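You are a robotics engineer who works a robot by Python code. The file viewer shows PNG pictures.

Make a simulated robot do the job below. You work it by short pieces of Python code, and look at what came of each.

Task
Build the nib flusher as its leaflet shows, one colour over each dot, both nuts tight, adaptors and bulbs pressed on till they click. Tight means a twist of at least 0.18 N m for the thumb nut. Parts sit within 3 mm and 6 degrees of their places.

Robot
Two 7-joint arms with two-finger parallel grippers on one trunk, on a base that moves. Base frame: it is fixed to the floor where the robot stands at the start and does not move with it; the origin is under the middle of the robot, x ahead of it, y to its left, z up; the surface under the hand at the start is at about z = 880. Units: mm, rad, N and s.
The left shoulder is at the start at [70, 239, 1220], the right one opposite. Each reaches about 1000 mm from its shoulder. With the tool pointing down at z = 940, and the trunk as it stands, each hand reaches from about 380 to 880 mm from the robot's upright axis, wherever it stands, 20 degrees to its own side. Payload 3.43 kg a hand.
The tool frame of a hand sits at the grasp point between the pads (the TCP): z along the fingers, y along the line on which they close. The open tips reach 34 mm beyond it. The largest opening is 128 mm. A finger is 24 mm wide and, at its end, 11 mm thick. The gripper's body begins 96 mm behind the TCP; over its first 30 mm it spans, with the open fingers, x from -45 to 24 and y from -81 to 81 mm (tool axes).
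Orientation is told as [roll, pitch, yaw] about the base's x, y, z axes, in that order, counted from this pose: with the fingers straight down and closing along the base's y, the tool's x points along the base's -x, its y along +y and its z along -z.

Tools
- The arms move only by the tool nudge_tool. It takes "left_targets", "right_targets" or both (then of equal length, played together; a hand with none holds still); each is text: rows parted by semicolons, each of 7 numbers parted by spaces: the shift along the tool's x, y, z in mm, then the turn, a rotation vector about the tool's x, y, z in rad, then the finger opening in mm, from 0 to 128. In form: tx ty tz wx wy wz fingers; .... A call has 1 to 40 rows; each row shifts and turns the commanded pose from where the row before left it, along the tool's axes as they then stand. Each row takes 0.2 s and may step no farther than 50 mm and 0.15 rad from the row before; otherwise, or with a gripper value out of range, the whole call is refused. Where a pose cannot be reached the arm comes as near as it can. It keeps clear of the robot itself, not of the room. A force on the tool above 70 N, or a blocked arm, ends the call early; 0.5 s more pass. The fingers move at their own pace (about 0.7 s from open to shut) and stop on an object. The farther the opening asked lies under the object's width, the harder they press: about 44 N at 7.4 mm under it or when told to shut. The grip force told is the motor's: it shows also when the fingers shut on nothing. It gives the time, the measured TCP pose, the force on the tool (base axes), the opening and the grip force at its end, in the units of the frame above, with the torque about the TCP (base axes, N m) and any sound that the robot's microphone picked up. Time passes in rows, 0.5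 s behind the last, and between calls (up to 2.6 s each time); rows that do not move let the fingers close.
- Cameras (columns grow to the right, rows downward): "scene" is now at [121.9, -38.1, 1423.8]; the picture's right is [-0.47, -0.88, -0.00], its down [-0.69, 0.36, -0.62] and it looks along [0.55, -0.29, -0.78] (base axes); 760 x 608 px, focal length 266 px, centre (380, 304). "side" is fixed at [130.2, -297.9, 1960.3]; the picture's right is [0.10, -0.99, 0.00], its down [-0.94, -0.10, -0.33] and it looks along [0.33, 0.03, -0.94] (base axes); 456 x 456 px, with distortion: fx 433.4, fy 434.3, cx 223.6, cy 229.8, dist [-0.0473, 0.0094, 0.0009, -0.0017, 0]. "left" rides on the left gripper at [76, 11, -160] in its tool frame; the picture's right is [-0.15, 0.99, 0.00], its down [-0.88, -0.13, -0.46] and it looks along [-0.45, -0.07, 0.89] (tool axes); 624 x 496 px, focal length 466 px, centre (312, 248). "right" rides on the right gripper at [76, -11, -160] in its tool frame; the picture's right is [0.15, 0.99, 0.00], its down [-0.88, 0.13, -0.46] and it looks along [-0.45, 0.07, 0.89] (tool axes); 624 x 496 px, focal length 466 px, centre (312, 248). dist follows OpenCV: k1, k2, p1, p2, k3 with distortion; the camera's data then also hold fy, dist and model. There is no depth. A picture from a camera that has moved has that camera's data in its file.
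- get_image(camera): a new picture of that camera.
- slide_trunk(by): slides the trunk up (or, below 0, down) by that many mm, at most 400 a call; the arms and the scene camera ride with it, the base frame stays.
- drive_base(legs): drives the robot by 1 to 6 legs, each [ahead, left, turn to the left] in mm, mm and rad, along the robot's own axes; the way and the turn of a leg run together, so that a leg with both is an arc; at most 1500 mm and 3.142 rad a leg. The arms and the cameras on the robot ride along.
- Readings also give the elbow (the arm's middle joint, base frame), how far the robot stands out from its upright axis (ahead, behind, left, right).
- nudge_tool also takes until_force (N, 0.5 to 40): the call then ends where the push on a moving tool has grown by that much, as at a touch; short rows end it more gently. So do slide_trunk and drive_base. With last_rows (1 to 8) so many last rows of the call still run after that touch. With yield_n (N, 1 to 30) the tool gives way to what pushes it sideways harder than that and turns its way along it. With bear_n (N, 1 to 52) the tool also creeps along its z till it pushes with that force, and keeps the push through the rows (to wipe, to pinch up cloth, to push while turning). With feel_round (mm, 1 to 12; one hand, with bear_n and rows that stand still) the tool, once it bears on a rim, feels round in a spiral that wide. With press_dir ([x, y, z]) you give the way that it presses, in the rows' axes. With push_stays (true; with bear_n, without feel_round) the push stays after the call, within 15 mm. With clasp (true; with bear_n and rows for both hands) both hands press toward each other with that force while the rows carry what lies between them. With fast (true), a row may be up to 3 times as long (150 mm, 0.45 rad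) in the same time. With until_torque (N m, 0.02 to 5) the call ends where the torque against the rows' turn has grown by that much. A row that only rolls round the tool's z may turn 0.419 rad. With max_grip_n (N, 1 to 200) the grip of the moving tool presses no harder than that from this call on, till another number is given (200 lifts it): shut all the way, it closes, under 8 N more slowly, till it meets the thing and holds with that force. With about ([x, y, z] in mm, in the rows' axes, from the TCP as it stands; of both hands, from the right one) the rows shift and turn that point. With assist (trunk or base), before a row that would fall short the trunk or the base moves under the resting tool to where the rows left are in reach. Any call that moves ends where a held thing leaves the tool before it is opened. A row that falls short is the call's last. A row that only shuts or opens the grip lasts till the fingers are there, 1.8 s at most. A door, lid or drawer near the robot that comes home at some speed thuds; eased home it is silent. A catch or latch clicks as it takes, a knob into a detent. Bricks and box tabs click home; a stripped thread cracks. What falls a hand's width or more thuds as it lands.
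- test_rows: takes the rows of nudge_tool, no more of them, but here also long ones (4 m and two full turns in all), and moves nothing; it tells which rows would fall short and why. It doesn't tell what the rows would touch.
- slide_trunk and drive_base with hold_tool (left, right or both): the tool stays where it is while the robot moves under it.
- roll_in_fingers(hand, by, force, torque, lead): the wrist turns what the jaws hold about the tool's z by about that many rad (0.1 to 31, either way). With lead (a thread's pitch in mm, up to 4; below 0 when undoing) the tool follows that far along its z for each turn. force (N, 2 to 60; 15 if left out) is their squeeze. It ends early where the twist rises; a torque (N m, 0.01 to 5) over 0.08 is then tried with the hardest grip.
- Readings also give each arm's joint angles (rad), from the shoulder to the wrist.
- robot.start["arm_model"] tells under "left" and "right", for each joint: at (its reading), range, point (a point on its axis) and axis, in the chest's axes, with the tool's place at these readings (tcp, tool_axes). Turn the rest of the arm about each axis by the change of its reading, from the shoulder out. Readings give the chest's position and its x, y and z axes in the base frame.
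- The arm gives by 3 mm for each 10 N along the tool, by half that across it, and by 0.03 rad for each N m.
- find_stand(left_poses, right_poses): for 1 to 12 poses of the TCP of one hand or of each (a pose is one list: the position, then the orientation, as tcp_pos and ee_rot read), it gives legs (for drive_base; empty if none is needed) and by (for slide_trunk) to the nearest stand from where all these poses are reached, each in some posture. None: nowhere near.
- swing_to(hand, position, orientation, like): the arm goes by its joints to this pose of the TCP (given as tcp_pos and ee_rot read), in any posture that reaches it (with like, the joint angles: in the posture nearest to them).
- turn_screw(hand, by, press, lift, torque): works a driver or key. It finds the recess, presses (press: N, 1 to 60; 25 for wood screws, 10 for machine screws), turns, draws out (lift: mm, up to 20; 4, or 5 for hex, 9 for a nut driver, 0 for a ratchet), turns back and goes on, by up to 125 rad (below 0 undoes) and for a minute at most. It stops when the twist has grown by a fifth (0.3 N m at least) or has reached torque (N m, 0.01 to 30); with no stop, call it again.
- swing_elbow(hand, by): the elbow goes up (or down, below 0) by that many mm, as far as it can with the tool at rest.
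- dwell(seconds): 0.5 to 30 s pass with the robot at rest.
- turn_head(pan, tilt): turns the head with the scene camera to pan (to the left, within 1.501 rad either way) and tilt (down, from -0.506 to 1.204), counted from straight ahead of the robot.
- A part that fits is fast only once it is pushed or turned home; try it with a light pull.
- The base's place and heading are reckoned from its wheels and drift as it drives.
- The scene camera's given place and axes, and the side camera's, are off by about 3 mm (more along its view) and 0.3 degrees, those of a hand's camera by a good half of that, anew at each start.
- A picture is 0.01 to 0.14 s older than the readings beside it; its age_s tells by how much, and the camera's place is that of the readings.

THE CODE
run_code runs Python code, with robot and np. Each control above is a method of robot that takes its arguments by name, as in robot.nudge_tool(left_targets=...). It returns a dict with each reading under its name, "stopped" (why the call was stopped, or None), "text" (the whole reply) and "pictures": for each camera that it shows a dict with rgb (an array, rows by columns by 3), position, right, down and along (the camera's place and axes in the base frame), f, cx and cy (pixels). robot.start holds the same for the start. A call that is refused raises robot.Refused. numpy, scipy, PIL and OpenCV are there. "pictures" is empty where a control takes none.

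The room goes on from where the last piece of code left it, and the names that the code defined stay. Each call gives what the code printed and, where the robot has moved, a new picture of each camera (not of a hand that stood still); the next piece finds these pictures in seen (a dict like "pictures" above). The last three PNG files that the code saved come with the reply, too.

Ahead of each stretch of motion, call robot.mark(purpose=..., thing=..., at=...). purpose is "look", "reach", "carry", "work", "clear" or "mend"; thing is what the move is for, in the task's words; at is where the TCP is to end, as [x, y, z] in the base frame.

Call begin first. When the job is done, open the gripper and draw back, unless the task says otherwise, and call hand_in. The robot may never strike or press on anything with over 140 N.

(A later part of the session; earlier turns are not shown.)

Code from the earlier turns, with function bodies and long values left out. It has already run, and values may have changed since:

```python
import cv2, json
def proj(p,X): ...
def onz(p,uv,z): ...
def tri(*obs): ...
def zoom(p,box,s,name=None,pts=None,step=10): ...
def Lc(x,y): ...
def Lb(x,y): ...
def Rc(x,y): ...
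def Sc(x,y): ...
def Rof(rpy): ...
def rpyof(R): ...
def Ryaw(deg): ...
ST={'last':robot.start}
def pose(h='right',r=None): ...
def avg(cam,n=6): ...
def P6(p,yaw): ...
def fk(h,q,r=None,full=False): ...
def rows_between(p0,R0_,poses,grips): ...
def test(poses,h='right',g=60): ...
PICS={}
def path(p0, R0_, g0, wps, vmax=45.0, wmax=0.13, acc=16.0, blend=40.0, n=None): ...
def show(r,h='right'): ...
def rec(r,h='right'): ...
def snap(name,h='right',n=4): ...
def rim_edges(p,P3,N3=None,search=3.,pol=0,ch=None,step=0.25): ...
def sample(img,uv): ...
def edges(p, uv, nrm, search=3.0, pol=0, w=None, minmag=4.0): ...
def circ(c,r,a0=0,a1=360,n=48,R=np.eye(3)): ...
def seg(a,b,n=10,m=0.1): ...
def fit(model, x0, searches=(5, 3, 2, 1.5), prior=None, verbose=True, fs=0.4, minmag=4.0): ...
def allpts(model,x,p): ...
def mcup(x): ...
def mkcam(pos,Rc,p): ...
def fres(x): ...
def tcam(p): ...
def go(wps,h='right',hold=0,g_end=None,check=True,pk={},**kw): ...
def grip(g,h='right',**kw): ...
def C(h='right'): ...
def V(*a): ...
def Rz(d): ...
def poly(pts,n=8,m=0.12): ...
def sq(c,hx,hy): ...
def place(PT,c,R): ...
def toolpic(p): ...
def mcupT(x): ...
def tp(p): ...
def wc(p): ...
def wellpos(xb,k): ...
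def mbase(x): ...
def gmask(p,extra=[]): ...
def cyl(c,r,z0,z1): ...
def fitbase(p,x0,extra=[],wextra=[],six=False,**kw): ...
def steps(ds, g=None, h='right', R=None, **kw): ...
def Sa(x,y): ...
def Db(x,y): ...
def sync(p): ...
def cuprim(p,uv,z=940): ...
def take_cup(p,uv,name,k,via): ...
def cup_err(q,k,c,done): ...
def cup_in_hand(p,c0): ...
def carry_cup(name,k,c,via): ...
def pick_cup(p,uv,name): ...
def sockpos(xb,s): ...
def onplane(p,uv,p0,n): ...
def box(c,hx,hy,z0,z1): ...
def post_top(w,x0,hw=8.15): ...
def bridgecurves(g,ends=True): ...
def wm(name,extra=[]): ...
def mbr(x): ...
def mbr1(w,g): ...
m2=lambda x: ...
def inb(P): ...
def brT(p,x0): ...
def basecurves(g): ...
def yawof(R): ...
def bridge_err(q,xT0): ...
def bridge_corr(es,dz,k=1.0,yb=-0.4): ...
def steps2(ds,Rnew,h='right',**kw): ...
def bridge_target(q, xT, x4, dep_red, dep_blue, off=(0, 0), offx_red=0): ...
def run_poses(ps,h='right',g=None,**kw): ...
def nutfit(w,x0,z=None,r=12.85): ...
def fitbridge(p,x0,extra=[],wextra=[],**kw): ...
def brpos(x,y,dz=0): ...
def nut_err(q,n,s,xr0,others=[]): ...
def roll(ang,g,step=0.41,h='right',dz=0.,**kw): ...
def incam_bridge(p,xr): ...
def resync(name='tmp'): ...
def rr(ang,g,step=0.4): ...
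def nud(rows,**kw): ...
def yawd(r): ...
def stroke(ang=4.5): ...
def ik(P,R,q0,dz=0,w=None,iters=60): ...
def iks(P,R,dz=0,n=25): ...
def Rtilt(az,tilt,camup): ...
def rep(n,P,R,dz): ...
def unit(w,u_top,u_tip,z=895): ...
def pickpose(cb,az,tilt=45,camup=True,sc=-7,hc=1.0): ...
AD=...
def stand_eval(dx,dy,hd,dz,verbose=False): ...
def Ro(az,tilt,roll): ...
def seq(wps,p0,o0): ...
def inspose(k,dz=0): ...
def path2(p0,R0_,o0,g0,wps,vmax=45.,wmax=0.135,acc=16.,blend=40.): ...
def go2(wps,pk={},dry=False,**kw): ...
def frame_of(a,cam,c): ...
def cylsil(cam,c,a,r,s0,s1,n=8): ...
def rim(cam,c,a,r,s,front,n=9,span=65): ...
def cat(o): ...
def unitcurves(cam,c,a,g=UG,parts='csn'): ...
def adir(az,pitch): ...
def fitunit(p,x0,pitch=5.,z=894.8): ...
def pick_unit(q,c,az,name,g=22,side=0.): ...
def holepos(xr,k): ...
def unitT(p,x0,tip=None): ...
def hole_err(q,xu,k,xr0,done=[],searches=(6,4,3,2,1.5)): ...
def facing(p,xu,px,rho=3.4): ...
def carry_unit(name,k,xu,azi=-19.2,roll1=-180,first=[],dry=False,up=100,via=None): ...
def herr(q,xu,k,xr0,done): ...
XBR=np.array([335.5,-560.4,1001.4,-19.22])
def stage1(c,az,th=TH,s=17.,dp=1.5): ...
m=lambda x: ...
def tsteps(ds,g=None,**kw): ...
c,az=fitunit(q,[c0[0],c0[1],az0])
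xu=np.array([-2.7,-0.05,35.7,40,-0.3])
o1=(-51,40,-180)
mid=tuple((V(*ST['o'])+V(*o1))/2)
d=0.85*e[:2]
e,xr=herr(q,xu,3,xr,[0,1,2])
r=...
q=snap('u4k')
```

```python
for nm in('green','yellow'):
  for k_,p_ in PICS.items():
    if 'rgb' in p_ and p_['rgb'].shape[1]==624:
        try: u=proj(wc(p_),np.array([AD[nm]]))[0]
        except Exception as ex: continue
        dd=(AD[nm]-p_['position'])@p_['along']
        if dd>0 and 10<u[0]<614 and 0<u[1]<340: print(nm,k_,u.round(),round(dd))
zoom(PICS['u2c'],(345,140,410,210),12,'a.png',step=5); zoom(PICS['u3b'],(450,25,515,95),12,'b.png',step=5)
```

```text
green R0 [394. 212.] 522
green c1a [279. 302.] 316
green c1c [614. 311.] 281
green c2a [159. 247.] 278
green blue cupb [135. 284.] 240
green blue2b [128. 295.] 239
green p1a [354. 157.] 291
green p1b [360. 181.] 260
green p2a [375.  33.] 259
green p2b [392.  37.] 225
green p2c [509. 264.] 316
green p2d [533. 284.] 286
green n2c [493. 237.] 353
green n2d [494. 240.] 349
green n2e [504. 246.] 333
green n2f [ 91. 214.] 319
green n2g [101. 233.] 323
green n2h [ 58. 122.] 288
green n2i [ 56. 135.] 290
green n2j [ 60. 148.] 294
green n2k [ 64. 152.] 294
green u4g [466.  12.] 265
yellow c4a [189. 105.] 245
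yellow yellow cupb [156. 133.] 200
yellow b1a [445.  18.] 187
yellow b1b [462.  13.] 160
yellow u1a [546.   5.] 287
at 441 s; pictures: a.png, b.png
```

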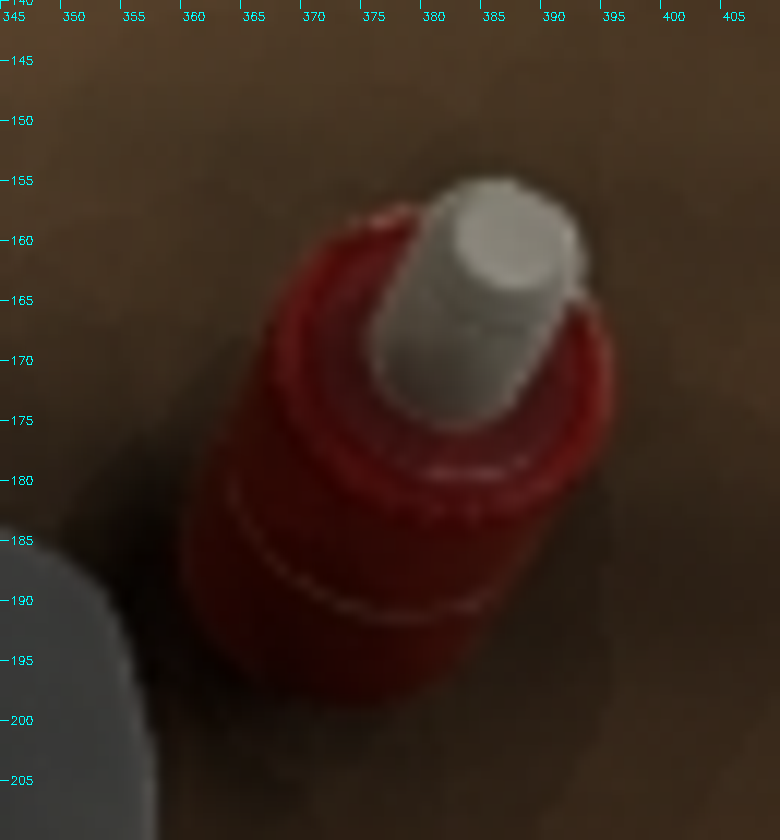

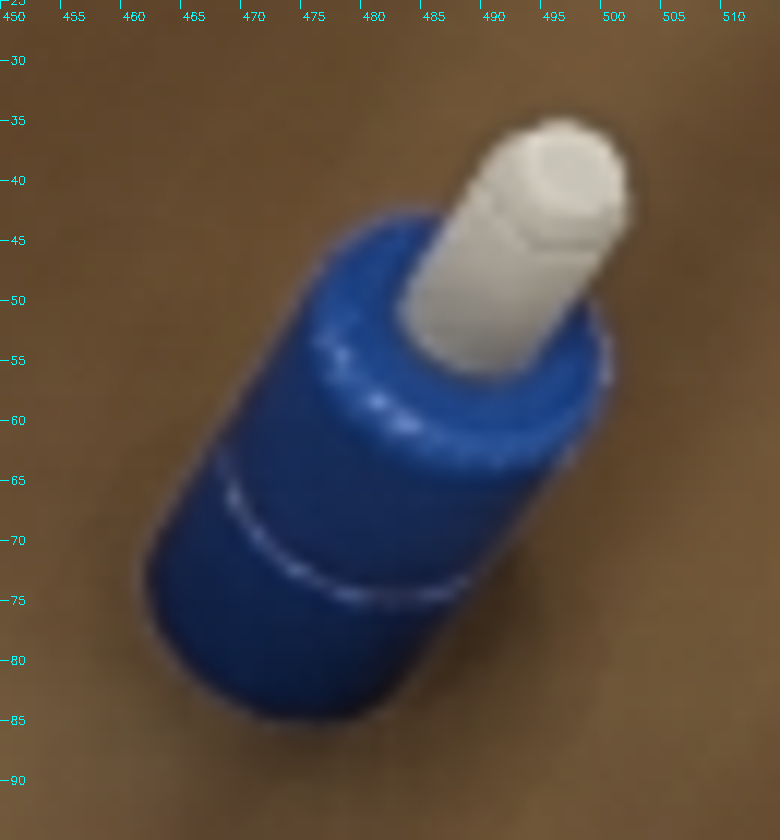

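```python
zoom(PICS['p1b'],(270,90,470,270),5,'a.png'); zoom(PICS['p2b'],(290,0,490,140),5,'b.png'); zoom(PICS['c2a'],(60,160,260,330),5,'c.png')
```

```text
at 441 s; pictures: a.png, b.png, c.png
```

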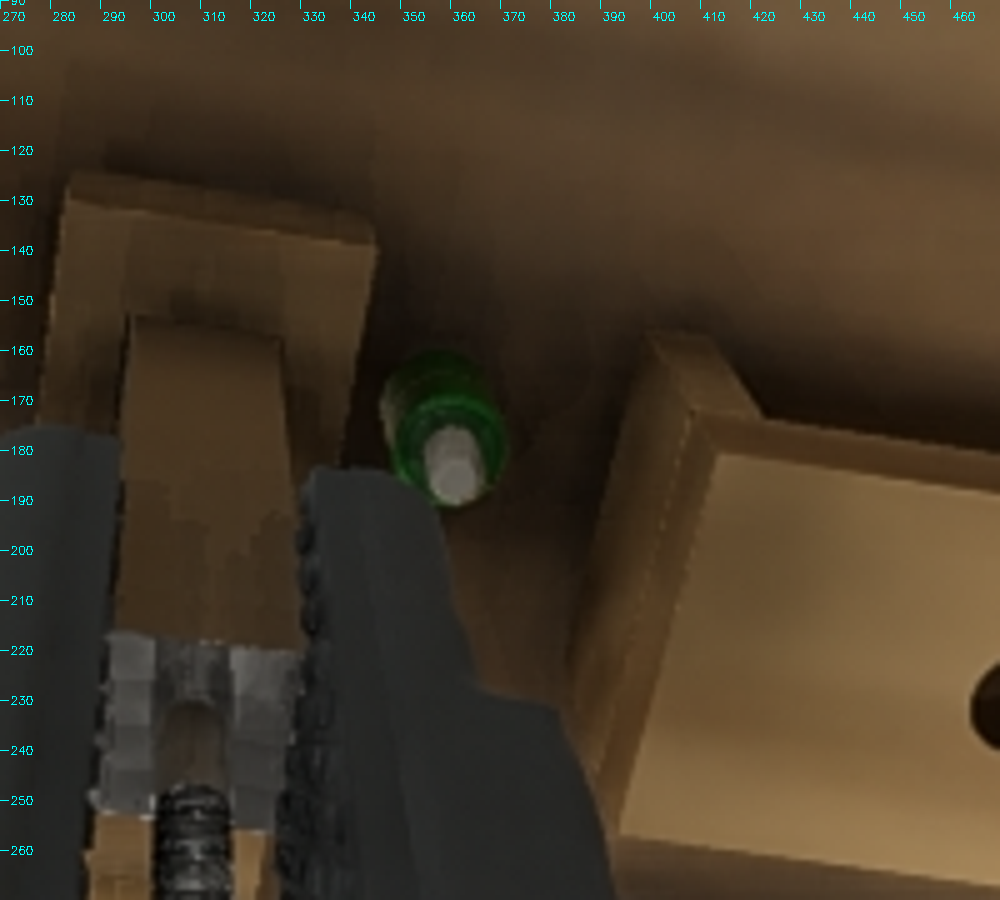

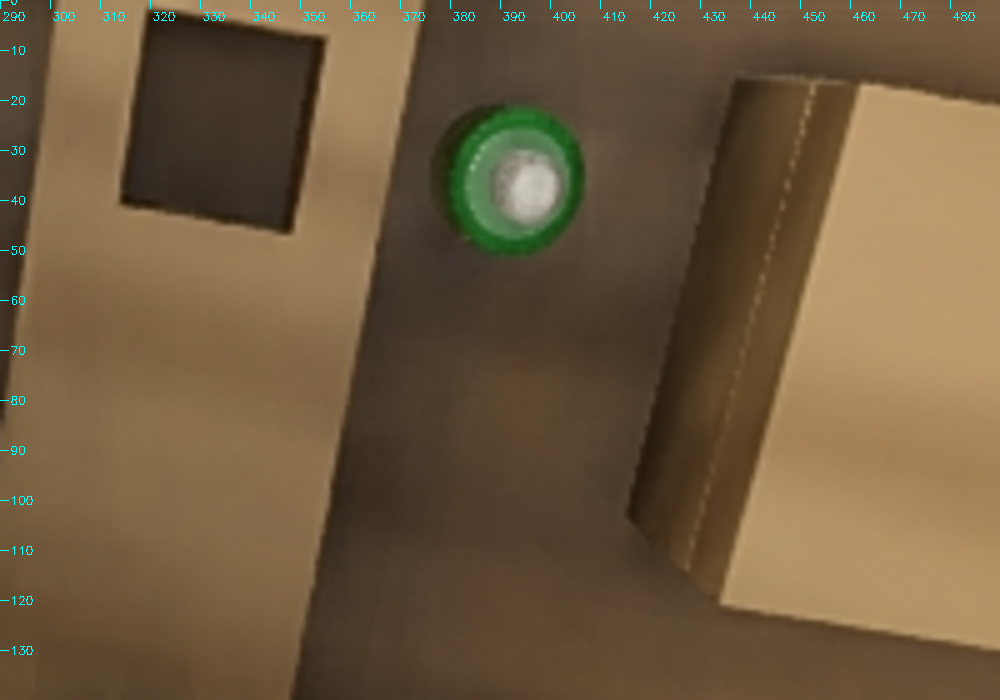

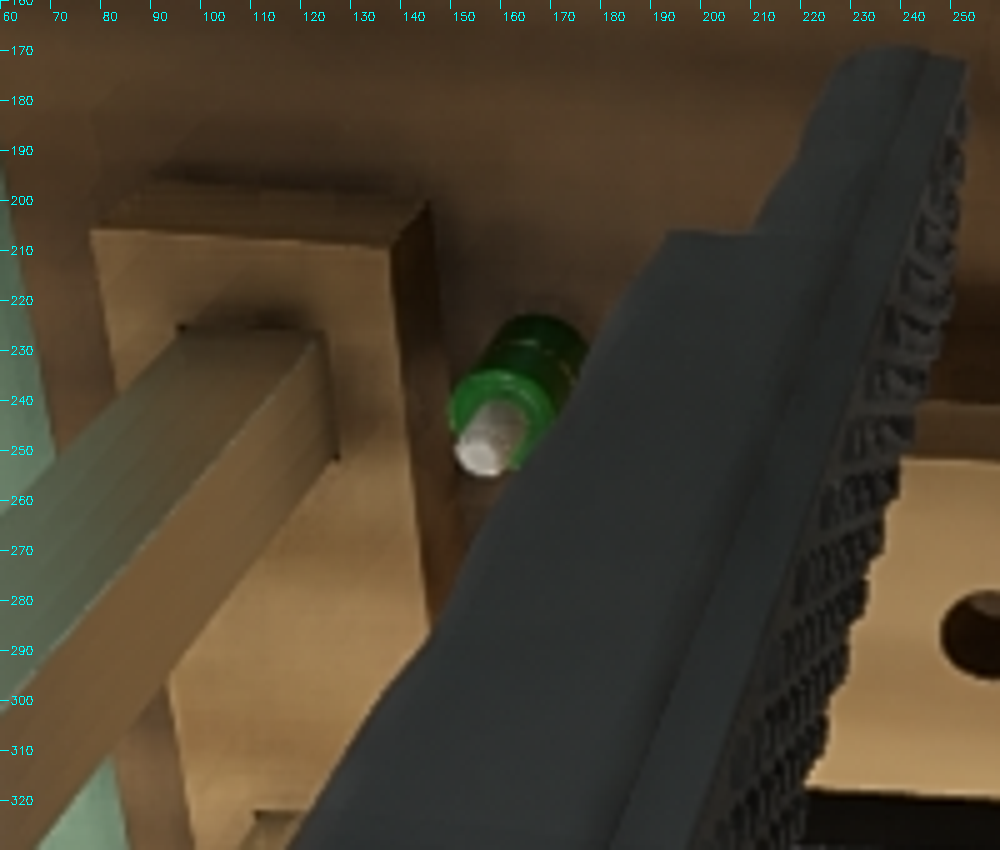

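```python
Z=V(0,0,1.)
def adcurves(w,c,g,a=Z):
    rb,hb,rn,hn=g
    return cat(cylsil(w,c,a,rb,1,hb-1.5,8)+[rim(w,c,a,rb-0.1,0.2,True,11,70),rim(w,c,a,rb-0.2,hb-0.2,True,9,60),rim(w,c,a,rn,hb,True,7,70)]+cylsil(w,c,a,rn,hb+1,hb+hn-2.5,3)+[rim(w,c,a,rn-0.8,hb+hn,False,5,50)])
ws=[wc(PICS['u2c']),wc(PICS['u3b'])]
for w_,k_ in zip(ws,('u2c','u3b')): w_['mask']=gmask(PICS[k_])
r0=onz(ws[0],(381.6,170),906); b0=onz(ws[1],(488.5,53),906); print(r0,b0)
m=lambda x:[(ws[0],adcurves(ws[0],V(x[0],x[1],888),x[4:]),0),(ws[1],adcurves(ws[1],V(x[2],x[3],888),x[4:]),0)]
x=fit(m,[r0[0],r0[1],b0[0],b0[1],6.5,18,3,9],searches=(3,2,1.5))
zoom(ws[0],(345,140,410,210),12,'a.png',allpts(m,x,ws[0]),step=5); zoom(ws[1],(450,25,515,95),12,'b.png',allpts(m,x,ws[1]),step=5)
```

```text
[478.91 141.23 906.  ] [737.98  75.74 906.  ]
fit [479.13 140.78 738.12  76.44   6.43  17.24   3.02   9.69] n 96 mad 0.17 sd [0.06 0.06 0.04 0.08 0.03 0.13 0.04 0.14]
at 441 s; pictures: a.png, b.png
```

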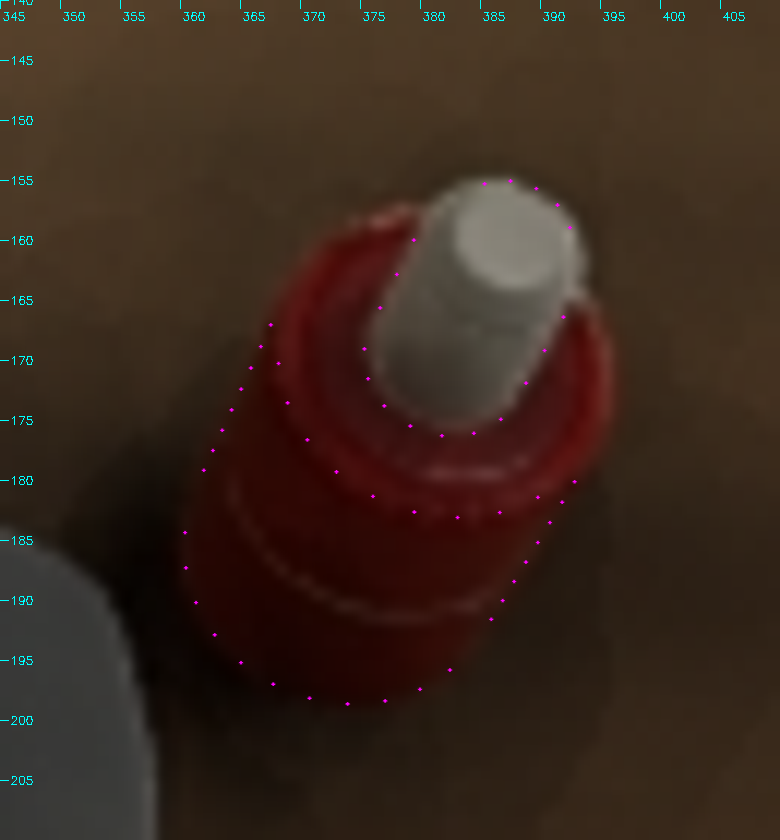

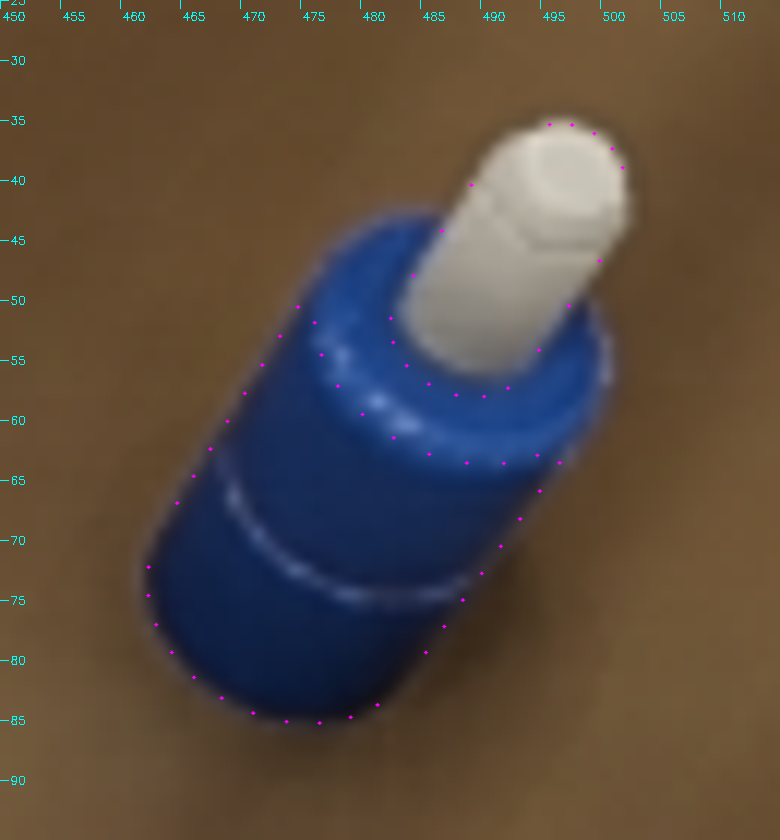

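```python
GA=(6.5,17.6,3.0,9.4)
AD['red']=V(479.1,140.8,906); AD['blue']=V(738.1,76.4,906); AD['yellow']=V(649.6,-131,906)
OV=(-109.2,0,-180)
sync(PICS['u4k']); P=V(*AD['yellow'][:2],926.)
robot.mark(purpose='reach',thing='yellow adaptor',at=P.tolist())
o0=ST['o']; mid=tuple((V(*o0)+V(*OV))/2)
go2([(C()+V(0,0,75),o0,22),(V(500,-380,1100),OV,24),(P+V(0,0,90),OV,24),(P+V(0,0,36),OV,24)],pk=dict(acc=13))
q=snap('a1a')
def fitad(q,c0,**kw):
    w=wc(q); w['mask']=gmask(q); m=lambda x:[(w,adcurves(w,V(x[0],x[1],888),GA),0)]
    x=fit(m,c0[:2],**kw); ST['fitpts']=(w,allpts(m,x,w)); return V(x[0],x[1],888)
c=fitad(q,AD['yellow'],searches=(7,5,3,2,1.5)); t,Rt=tp(q); print((c-t)@Rt)
zoom(ST['fitpts'][0],(260,140,370,240),8,'a.png',ST['fitpts'][1])
```

```text
22 rows; every row is in reach
t 446.9 stop None | p [652.5, -133.0, 964.2] rpy [   0.06    0.   -109.55] F [-0.5, -0.3, 0.4] T [-0.01, -0.02, -0.01] gap 23.9 gf 0.2 q [1.759, 0.642, -1.948, 1.401, -1.374, 1.337, -0.525]
    right joints allow a turn about the tool's z of: [3.665, -2.443]
a1a cam in tool [  75.81  -11.69 -159.61]
fit [ 649.91 -128.37] n 38 mad 0.159 sd [0.03 0.05]
[ 2.61 -3.72 75.28]
at 447 s; pictures: scene, right, side, a.png
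```

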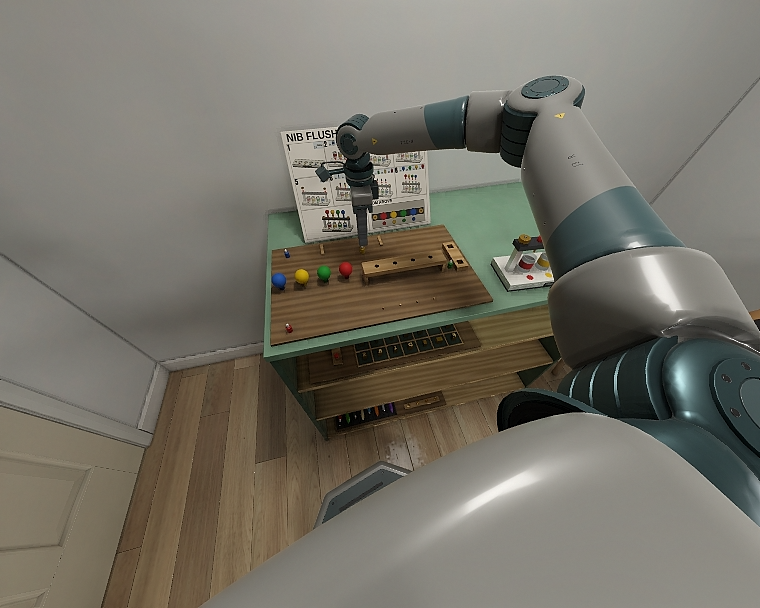

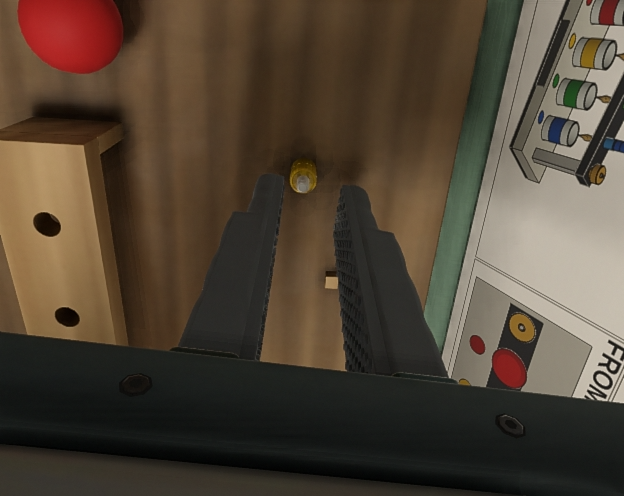

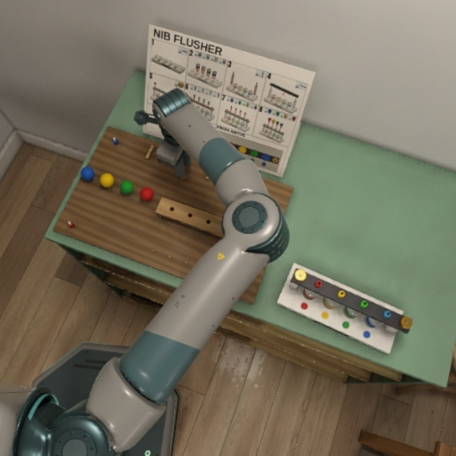

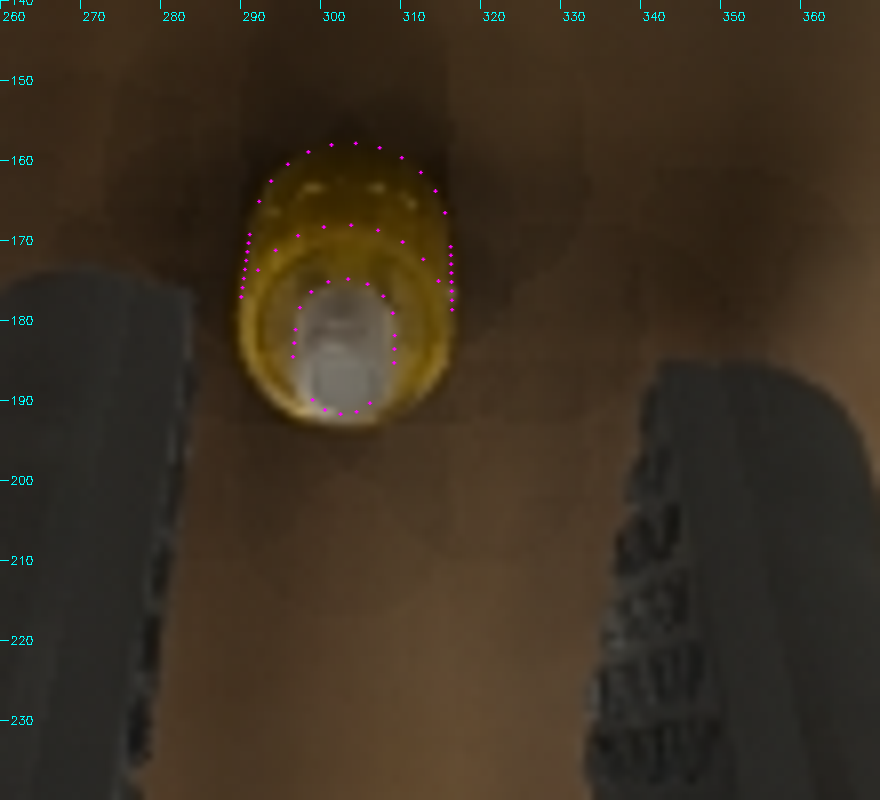

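```python
def down_to(d,dz,g=None,F=5):
    n=max(3,int(np.ceil(dz/5.))); fr=[0.5,0.35,0.15]+[0]*(n-3)
    return tsteps([(d[0]*f,d[1]*f,dz/n) for f in fr],g=g,until_force=F)
d=(c-t)@Rt
r=down_to(d,d[2]-38,g=24)
q=snap('a1b'); c=fitad(q,c); t,Rt=tp(q); print((c-t)@Rt)
zoom(ST['fitpts'][0],(260,150,370,250),8,'a.png',ST['fitpts'][1])
```

```text
t 448.9 stop None | p [650.7, -129.0, 926.2] rpy [   0.06    0.   -109.55] F [0.2, 0.3, -0.1] T [0.01, 0.01, -0.02] gap 23.9 gf 0.1 q [1.705, 0.634, -1.957, 1.401, -1.407, 1.286, -0.508]
    right joints allow a turn about the tool's z of: [3.665, -2.443]
a1b cam in tool [  74.79  -10.37 -160.61]
fit [ 651.35 -131.  ] n 52 mad 0.254 sd [0.05 0.06]
[-1.32 -0.44 38.35]
at 449 s; pictures: scene, right, side, a.png
```

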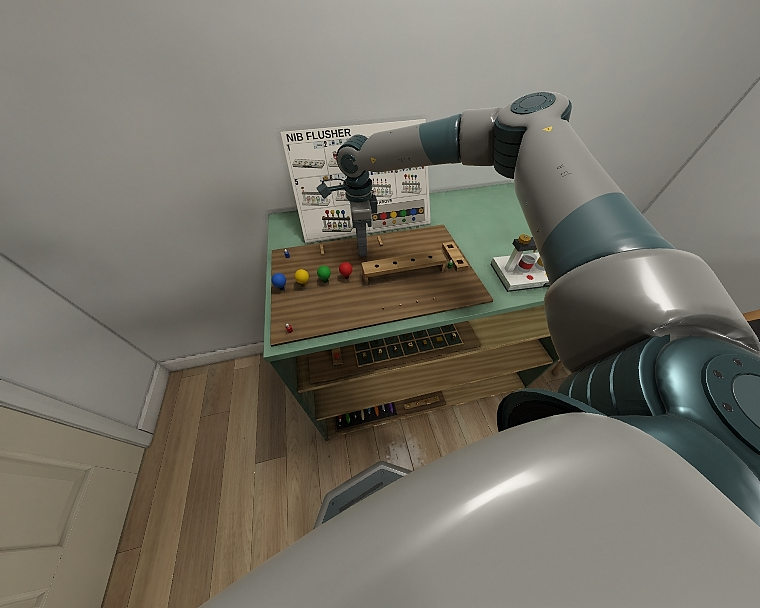

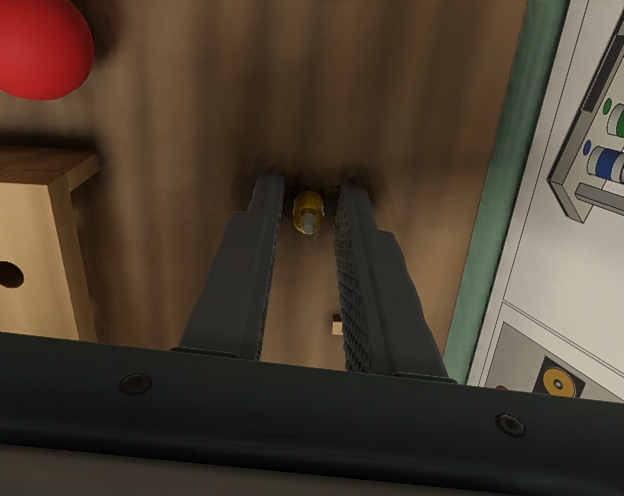

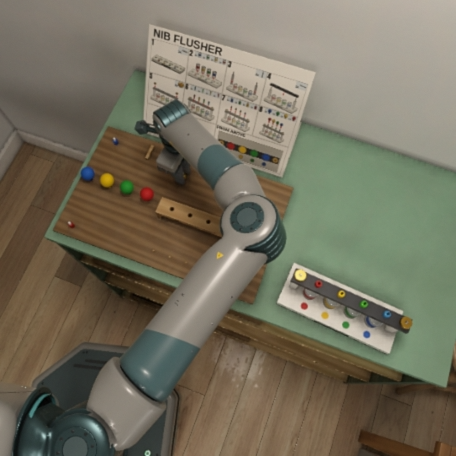

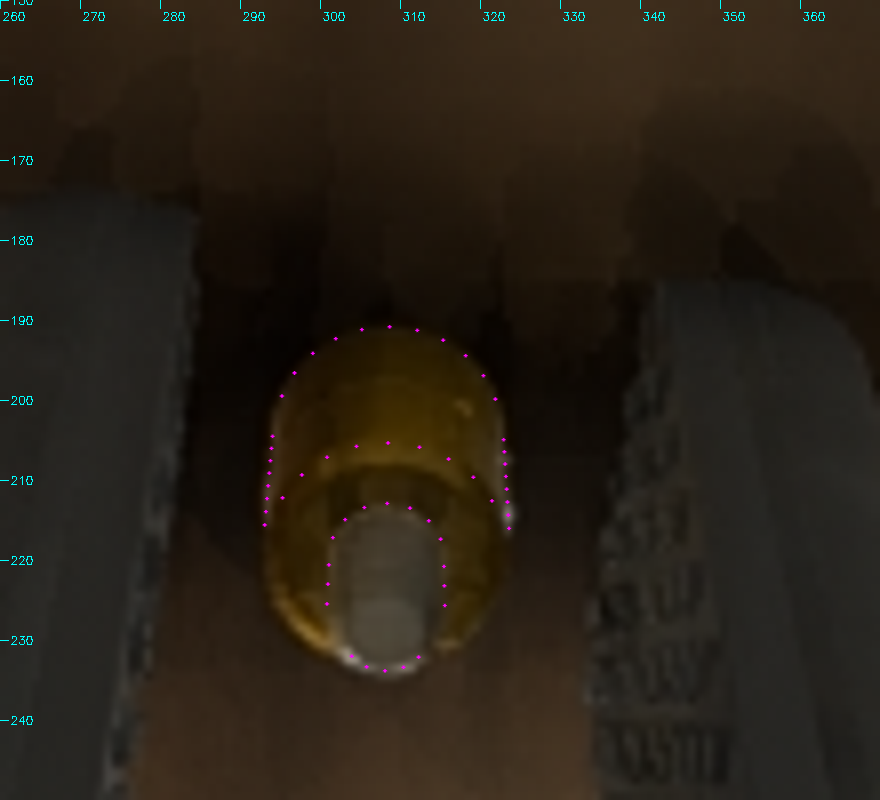

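```python
def adT(q,x0,searches=(3,2,1.5)):
    qt=toolpic(q); A=V(0,0,-1.)
    def m(x):
        c=V(x[0],x[1],x0[2]); rb,hb,rn,hn=GA
        return [(qt,cat([rim(qt,c,A,rb-0.1,0.2,True,11,55),rim(qt,c,A,rn,hb,True,7,70),rim(qt,c,A,rb-0.1,hb-0.3,False,7,45)]+cylsil(qt,c,A,rn,hb+1,hb+hn-2.5,4)),0)]
    x=fit(m,x0[:2],searches=searches,minmag=3); ST['upts']=allpts(m,x,qt); return V(x[0],x[1],x0[2])
xa=(c-t)@Rt
r=grip(0,max_grip_n=40)
q=snap('a1c'); xa=adT(q,V(xa[0],0,xa[2])); sync(q)
def carry_ad(name,k,xa,ztip=22,hov=14,via=V(500,-380,1120),o1=OV,up=110,dry=False):
    R=Ro(*o1); tg=holepos(XBR,k)+V(0,0,ztip+hov)-R@xa
    if not dry: robot.mark(purpose='carry',thing=name,at=(tg-V(0,0,hov+8)).tolist())
    o0=ST['o']; mid=tuple((V(*o0)+V(*o1))/2)
    go2([(C()+V(0,0,up),o0,0)]+([(via,mid,0)] if via is not None else [])+[(tg+V(0,0,45),o1,0),(tg,o1,0)],pk=dict(acc=13),dry=dry)
    if not dry: return snap(name+'_h')
q=carry_ad('yellow adaptor',1,xa,via=V(520,-330,1110))
xa=adT(q,xa)
zoom(toolpic(q),(240,110,400,260),6,'a.png',ST['upts'])
```

```text
t 449.5 stop None | p [650.4, -128.7, 926.1] rpy [  -0.06    0.   -109.55] F [0.0, -0.5, 0.4] T [-0.02, 0.0, -0.02] gap 11.8 gf 44.2 q [1.705, 0.634, -1.957, 1.401, -1.407, 1.286, -0.508]
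    right joints allow a turn about the tool's z of: [3.665, -2.443]
a1c cam in tool [  74.95  -10.54 -160.49]
fit [-1.47  0.05] n 32 mad 0.24 sd [0.06 0.07]
19 rows; every row is in reach
t 454.7 stop None | p [343.1, -529.8, 1073.9] rpy [  -0.06    0.   -109.55] F [-0.2, -0.7, 0.2] T [-0.03, -0.01, -0.02] gap 11.6 gf 43.9 q [2.14, 1.66, -1.819, 1.728, -1.567, 1.892, -1.155]
    right joints allow a turn about the tool's z of: [4.014, -1.745]
yellow adaptor_h cam in tool [  75.04  -12.37 -161.19]
fit [-1.56 -0.01] n 31 mad 0.286 sd [0.08 0.08]
at 455 s; pictures: scene, right, side, a.png
```

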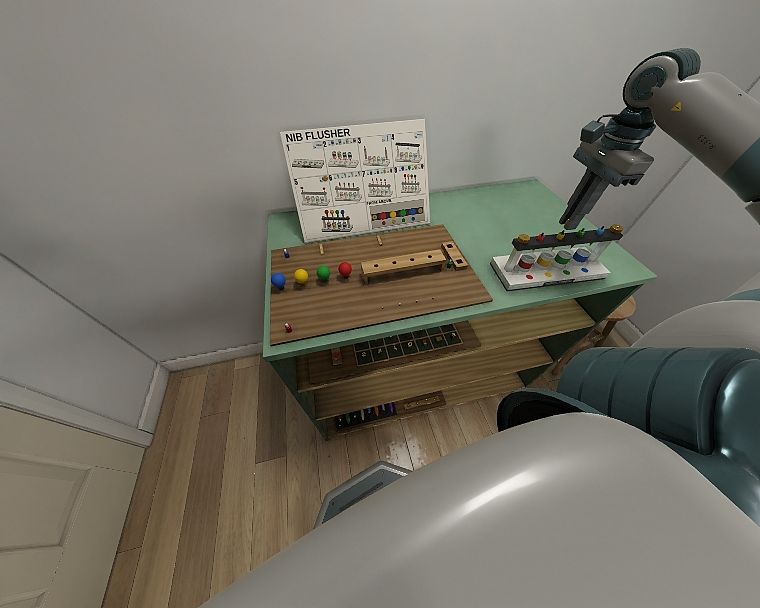

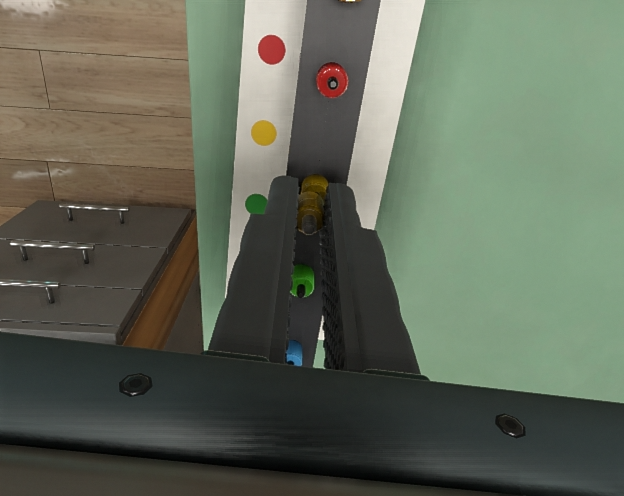

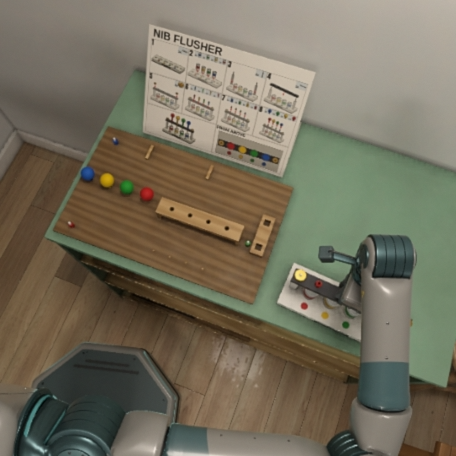

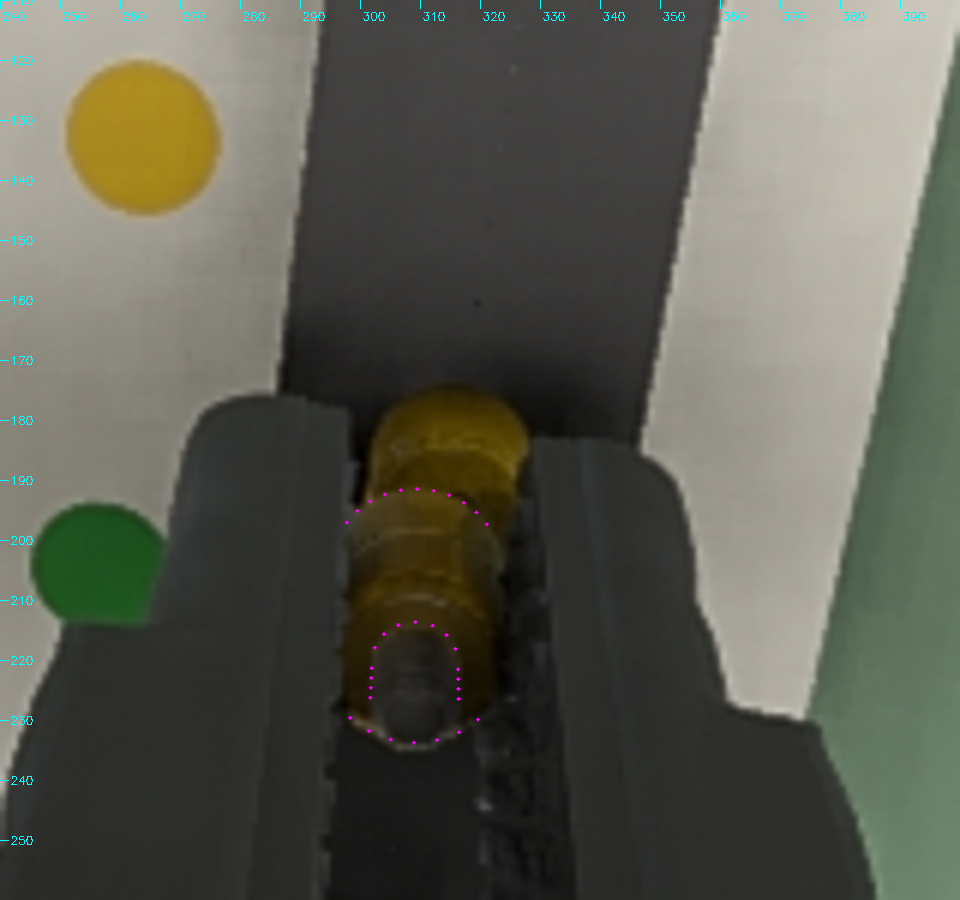

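```python
def fitrow(q,k,x0,held,searches=(7,5,3,2,1.5),others=None,tall={},rt=7.0,st=0.2,span=60,show=True):
    # x: bridge x,y,z,yaw, offset of target unit
    w=wc(q); mk=gmask(q,held).astype(np.uint8)
    for j,(rr,z1) in tall.items(): cv2.fillConvexPoly(mk,cv2.convexHull(proj(w,cyl(holepos(x0,j),rr,x0[2]+16,x0[2]+z1)).astype(np.int32)),0)
    w['mask']=mk>0
    if others is None: others=[j for j in(k-1,k+1) if 0<=j<4]
    def m(x):
        xr=x[:4]; R=Rz(xr[3]); o=[]; s0=(1.5-k)*54
        for sg in(1,-1): o.append(seg(brpos(xr,min(138,s0+85))+sg*16*R[:,0],brpos(xr,s0+5)+sg*16*R[:,0],14))
        for j in others:
            c=holepos(xr,j)
            if j<k: o.append(circ(c+14*Z,6.9,n=20))
            else: o.append(rim(w,c,Z,7.0,0.2,True,7,45))
        if k==0: o.append(circ(brpos(xr,125)+NUTZ*Z,13,n=24))
        c=holepos(xr,k)+V(x[4],x[5],0); o+=[rim(w,c,Z,rt,st,True,21,span)]
        return [(w,cat(o),0)]
    x=fit(m,np.r_[x0[:4],0,0],searches=searches,prior=lambda x:np.array([(x[2]-1001.2)/1.5,x[4]/0.5,x[5]/0.5]),minmag=3)
    ST['fitpts']=(w,allpts(m,x,w)); return x
NUTZ=12.
def held_ad(xa): return [np.array([xa+V(7*np.cos(a),7*np.sin(a),dz) for a in np.linspace(0,6.28,12) for dz in(0,-28)])]
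def aderr(q,k,xa,x0,**kw):
    x=fitrow(q,k,x0,held_ad(xa),**kw); t,Rt=tp(q); e=holepos(x[:4],k)+V(x[4],x[5],22)-(t+Rt@xa)
    print('nipple tip - adaptor bottom',e.round(2),'tool',(e@Rt).round(2),'lean',np.degrees(Rt[:2,2]).round(2)); return e,x
e,xr=aderr(q,1,xa,XBR)
zoom(ST['fitpts'][0],(230,20,420,310),4,'a.png',ST['fitpts'][1])
```

```text
fit [ 335.83 -560.36 1001.46  -19.1     0.04   -0.24] n 62 mad 0.137 sd [0.07 0.07 0.19 0.05 0.09 0.07]
nipple tip - adaptor bottom [  2.38  -4.15 -12.69] tool [-3.17  3.63 12.68] lean [0.02 0.22]
at 455 s; pictures: a.png
```

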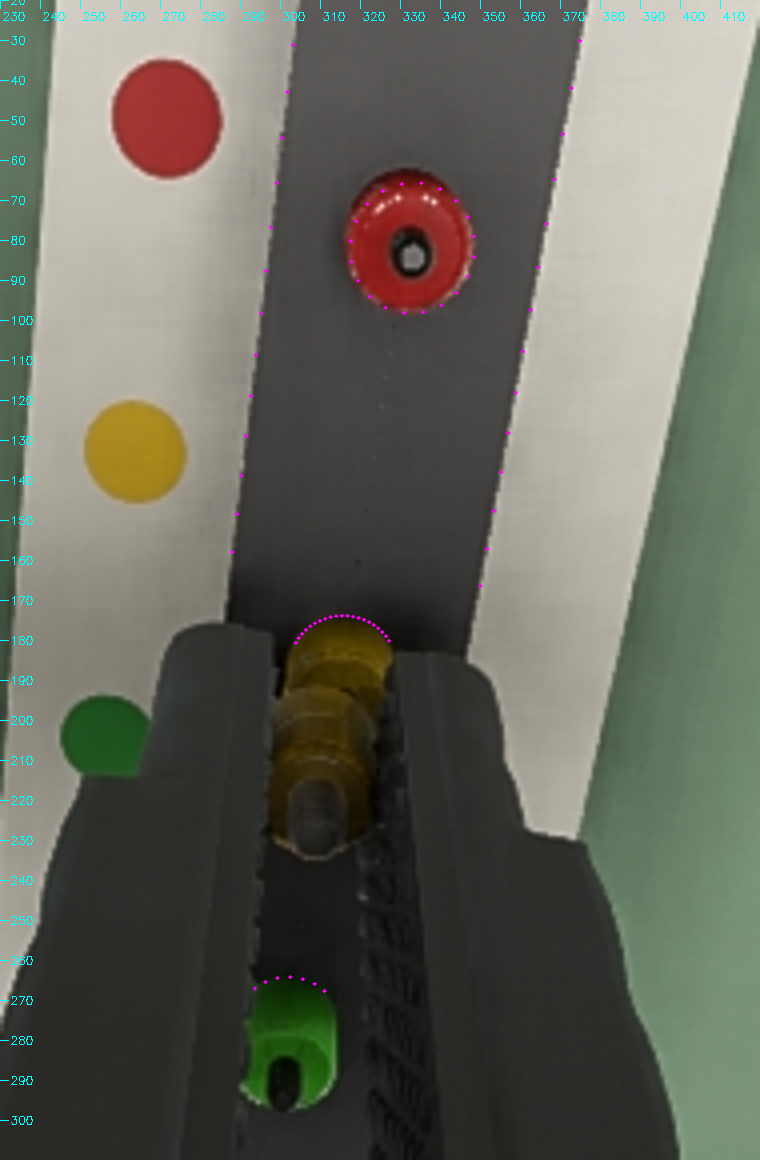

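```python
d=0.88*e[:2]
r=steps([(d[0]*0.55,d[1]*0.55,-2),(d[0]*0.35,d[1]*0.35,-3),(d[0]*0.1,d[1]*0.1,-3),(0,0,-2)],until_force=4)
q=snap('a1d'); e,xr=aderr(q,1,xa,xr,searches=(4,3,2,1.5))
zoom(ST['fitpts'][0],(260,150,370,250),8,'a.png',ST['fitpts'][1])
```

```text
t 455.9 stop None | p [344.7, -535.7, 1065.2] rpy [  -0.06    0.   -109.55] F [-0.1, 0.0, 0.1] T [-0.02, -0.01, 0.01] gap 11.6 gf 44.2 q [2.122, 1.662, -1.827, 1.714, -1.574, 1.866, -1.175]
    right joints allow a turn about the tool's z of: [4.189, -1.745]
a1d cam in tool [  75.12  -11.24 -159.99]
fit [ 337.09 -561.16 1001.6   -19.27   -0.24   -0.38] n 64 mad 0.198 sd [0.13 0.09 0.38 0.1  0.17 0.12]
nipple tip - adaptor bottom [ 1.06  1.43 -2.81] tool [1.7  0.53 2.81] lean [-0.05  0.12]
at 456 s; pictures: scene, right, side, a.png
```

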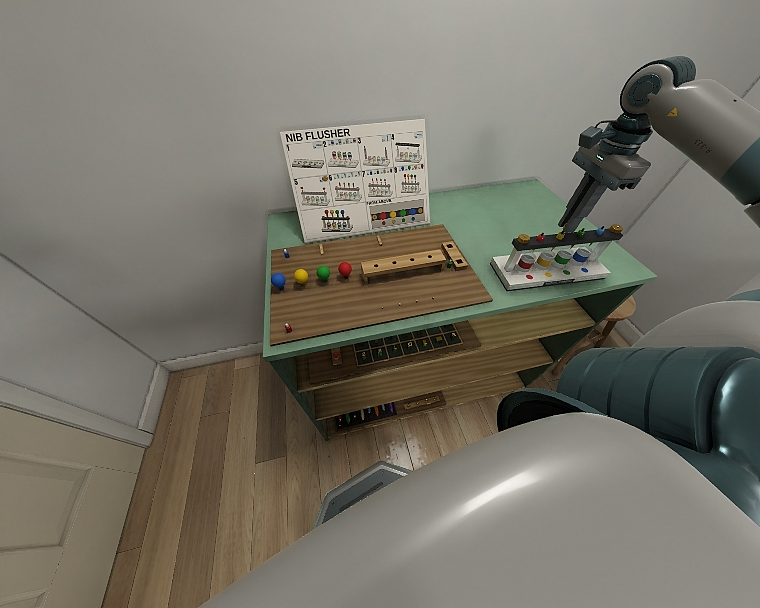

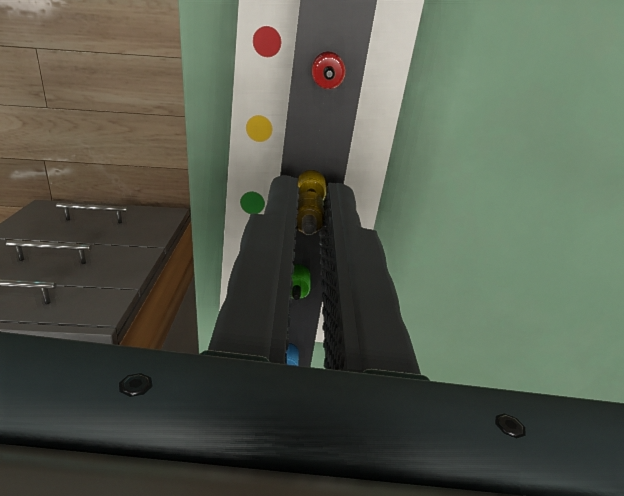

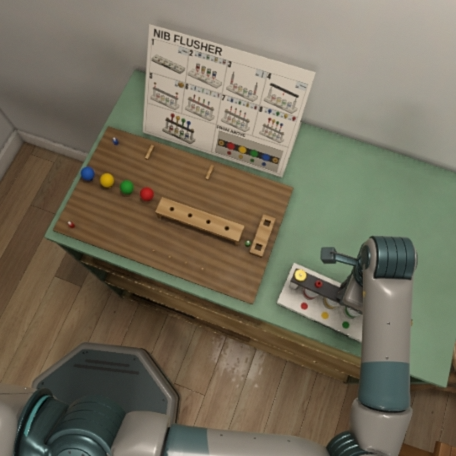

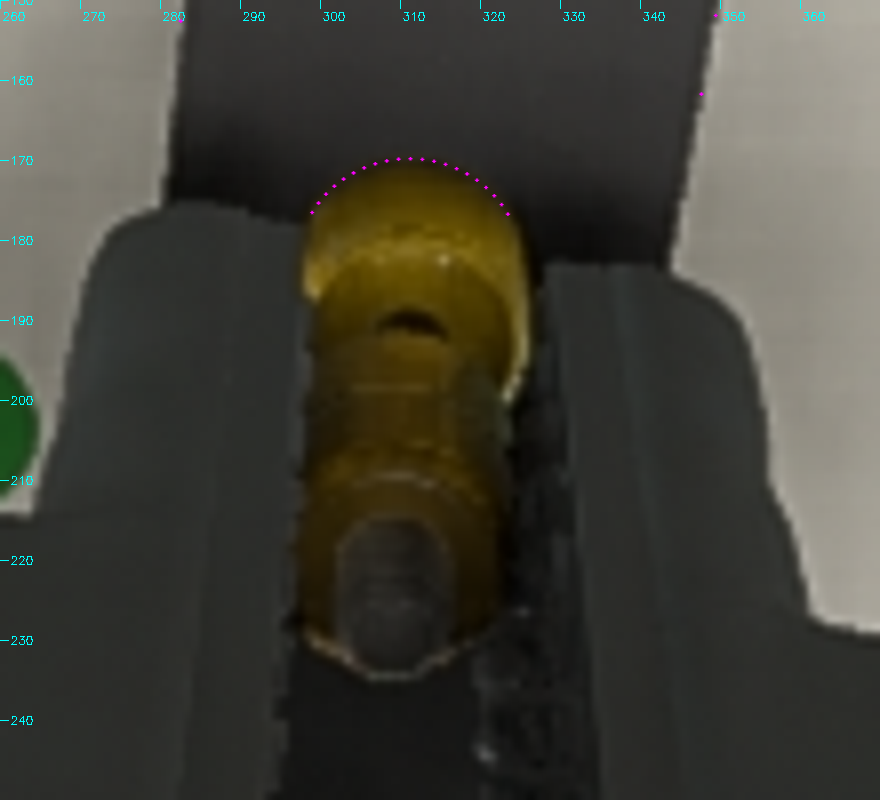

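```python
r=steps([(0.85,1.1,-0.5),(0,0,-1),(0,0,-1.5),(0,0,-2),(0,0,-2),(0,0,-2),(0,0,-2),(0,0,-1.5)],until_force=4)
print(r['text'][:200])
q=snap('a1e'); e,xr=aderr(q,1,xa,xr,searches=(4,3,2,1.5))
zoom(ST['fitpts'][0],(260,150,370,250),8,'a.png',ST['fitpts'][1])
```

```text
t 457.9 stop stopped in row 7 (right hand): the force on the tool changed by as much as was asked; the commanded pose now lies on the row's line, as far along as the tool got | p [344.5, -535.4, 1057.9] rpy [  -0.06    0.   -109.55] F [0.5, -0.2, 0.3] T [0.0, 0.0, -0.03] gap 11.6 gf 43.9 q [2.107, 1.663, -1.831, 1.719, -1.576, 1.847, -1.171]
    right joints allow a turn about the tool's z of: [4.014, -1.745] | stopped in row 7 (right hand): the force on the tool changed by as much as was asked; the commanded pose now lies on the row's line, as far along as the tool got
clock: 457.9
left_tcp_pos: [348.0, 598.1, 1200.4]
left_ee_rot: [-0.006, 0.002, 0.351]
left_contact_force: [0.1, -0.3, -0.5]
left_torque: [0.01, -0.02, -0.01]
left_finger_gap: 128.2
left_finger_force: 
a1e cam in tool [  76.05  -11.03 -160.99]
fit [ 336.38 -560.56 1001.64  -19.21   -0.28   -0.27] n 59 mad 0.159 sd [0.09 0.07 0.28 0.07 0.16 0.11]
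nipple tip - adaptor bottom [-0.13  0.67  3.68] tool [ 0.6  -0.36 -3.68] lean [-0.02  0.23]
at 458 s; pictures: scene, right, side, a.png
```

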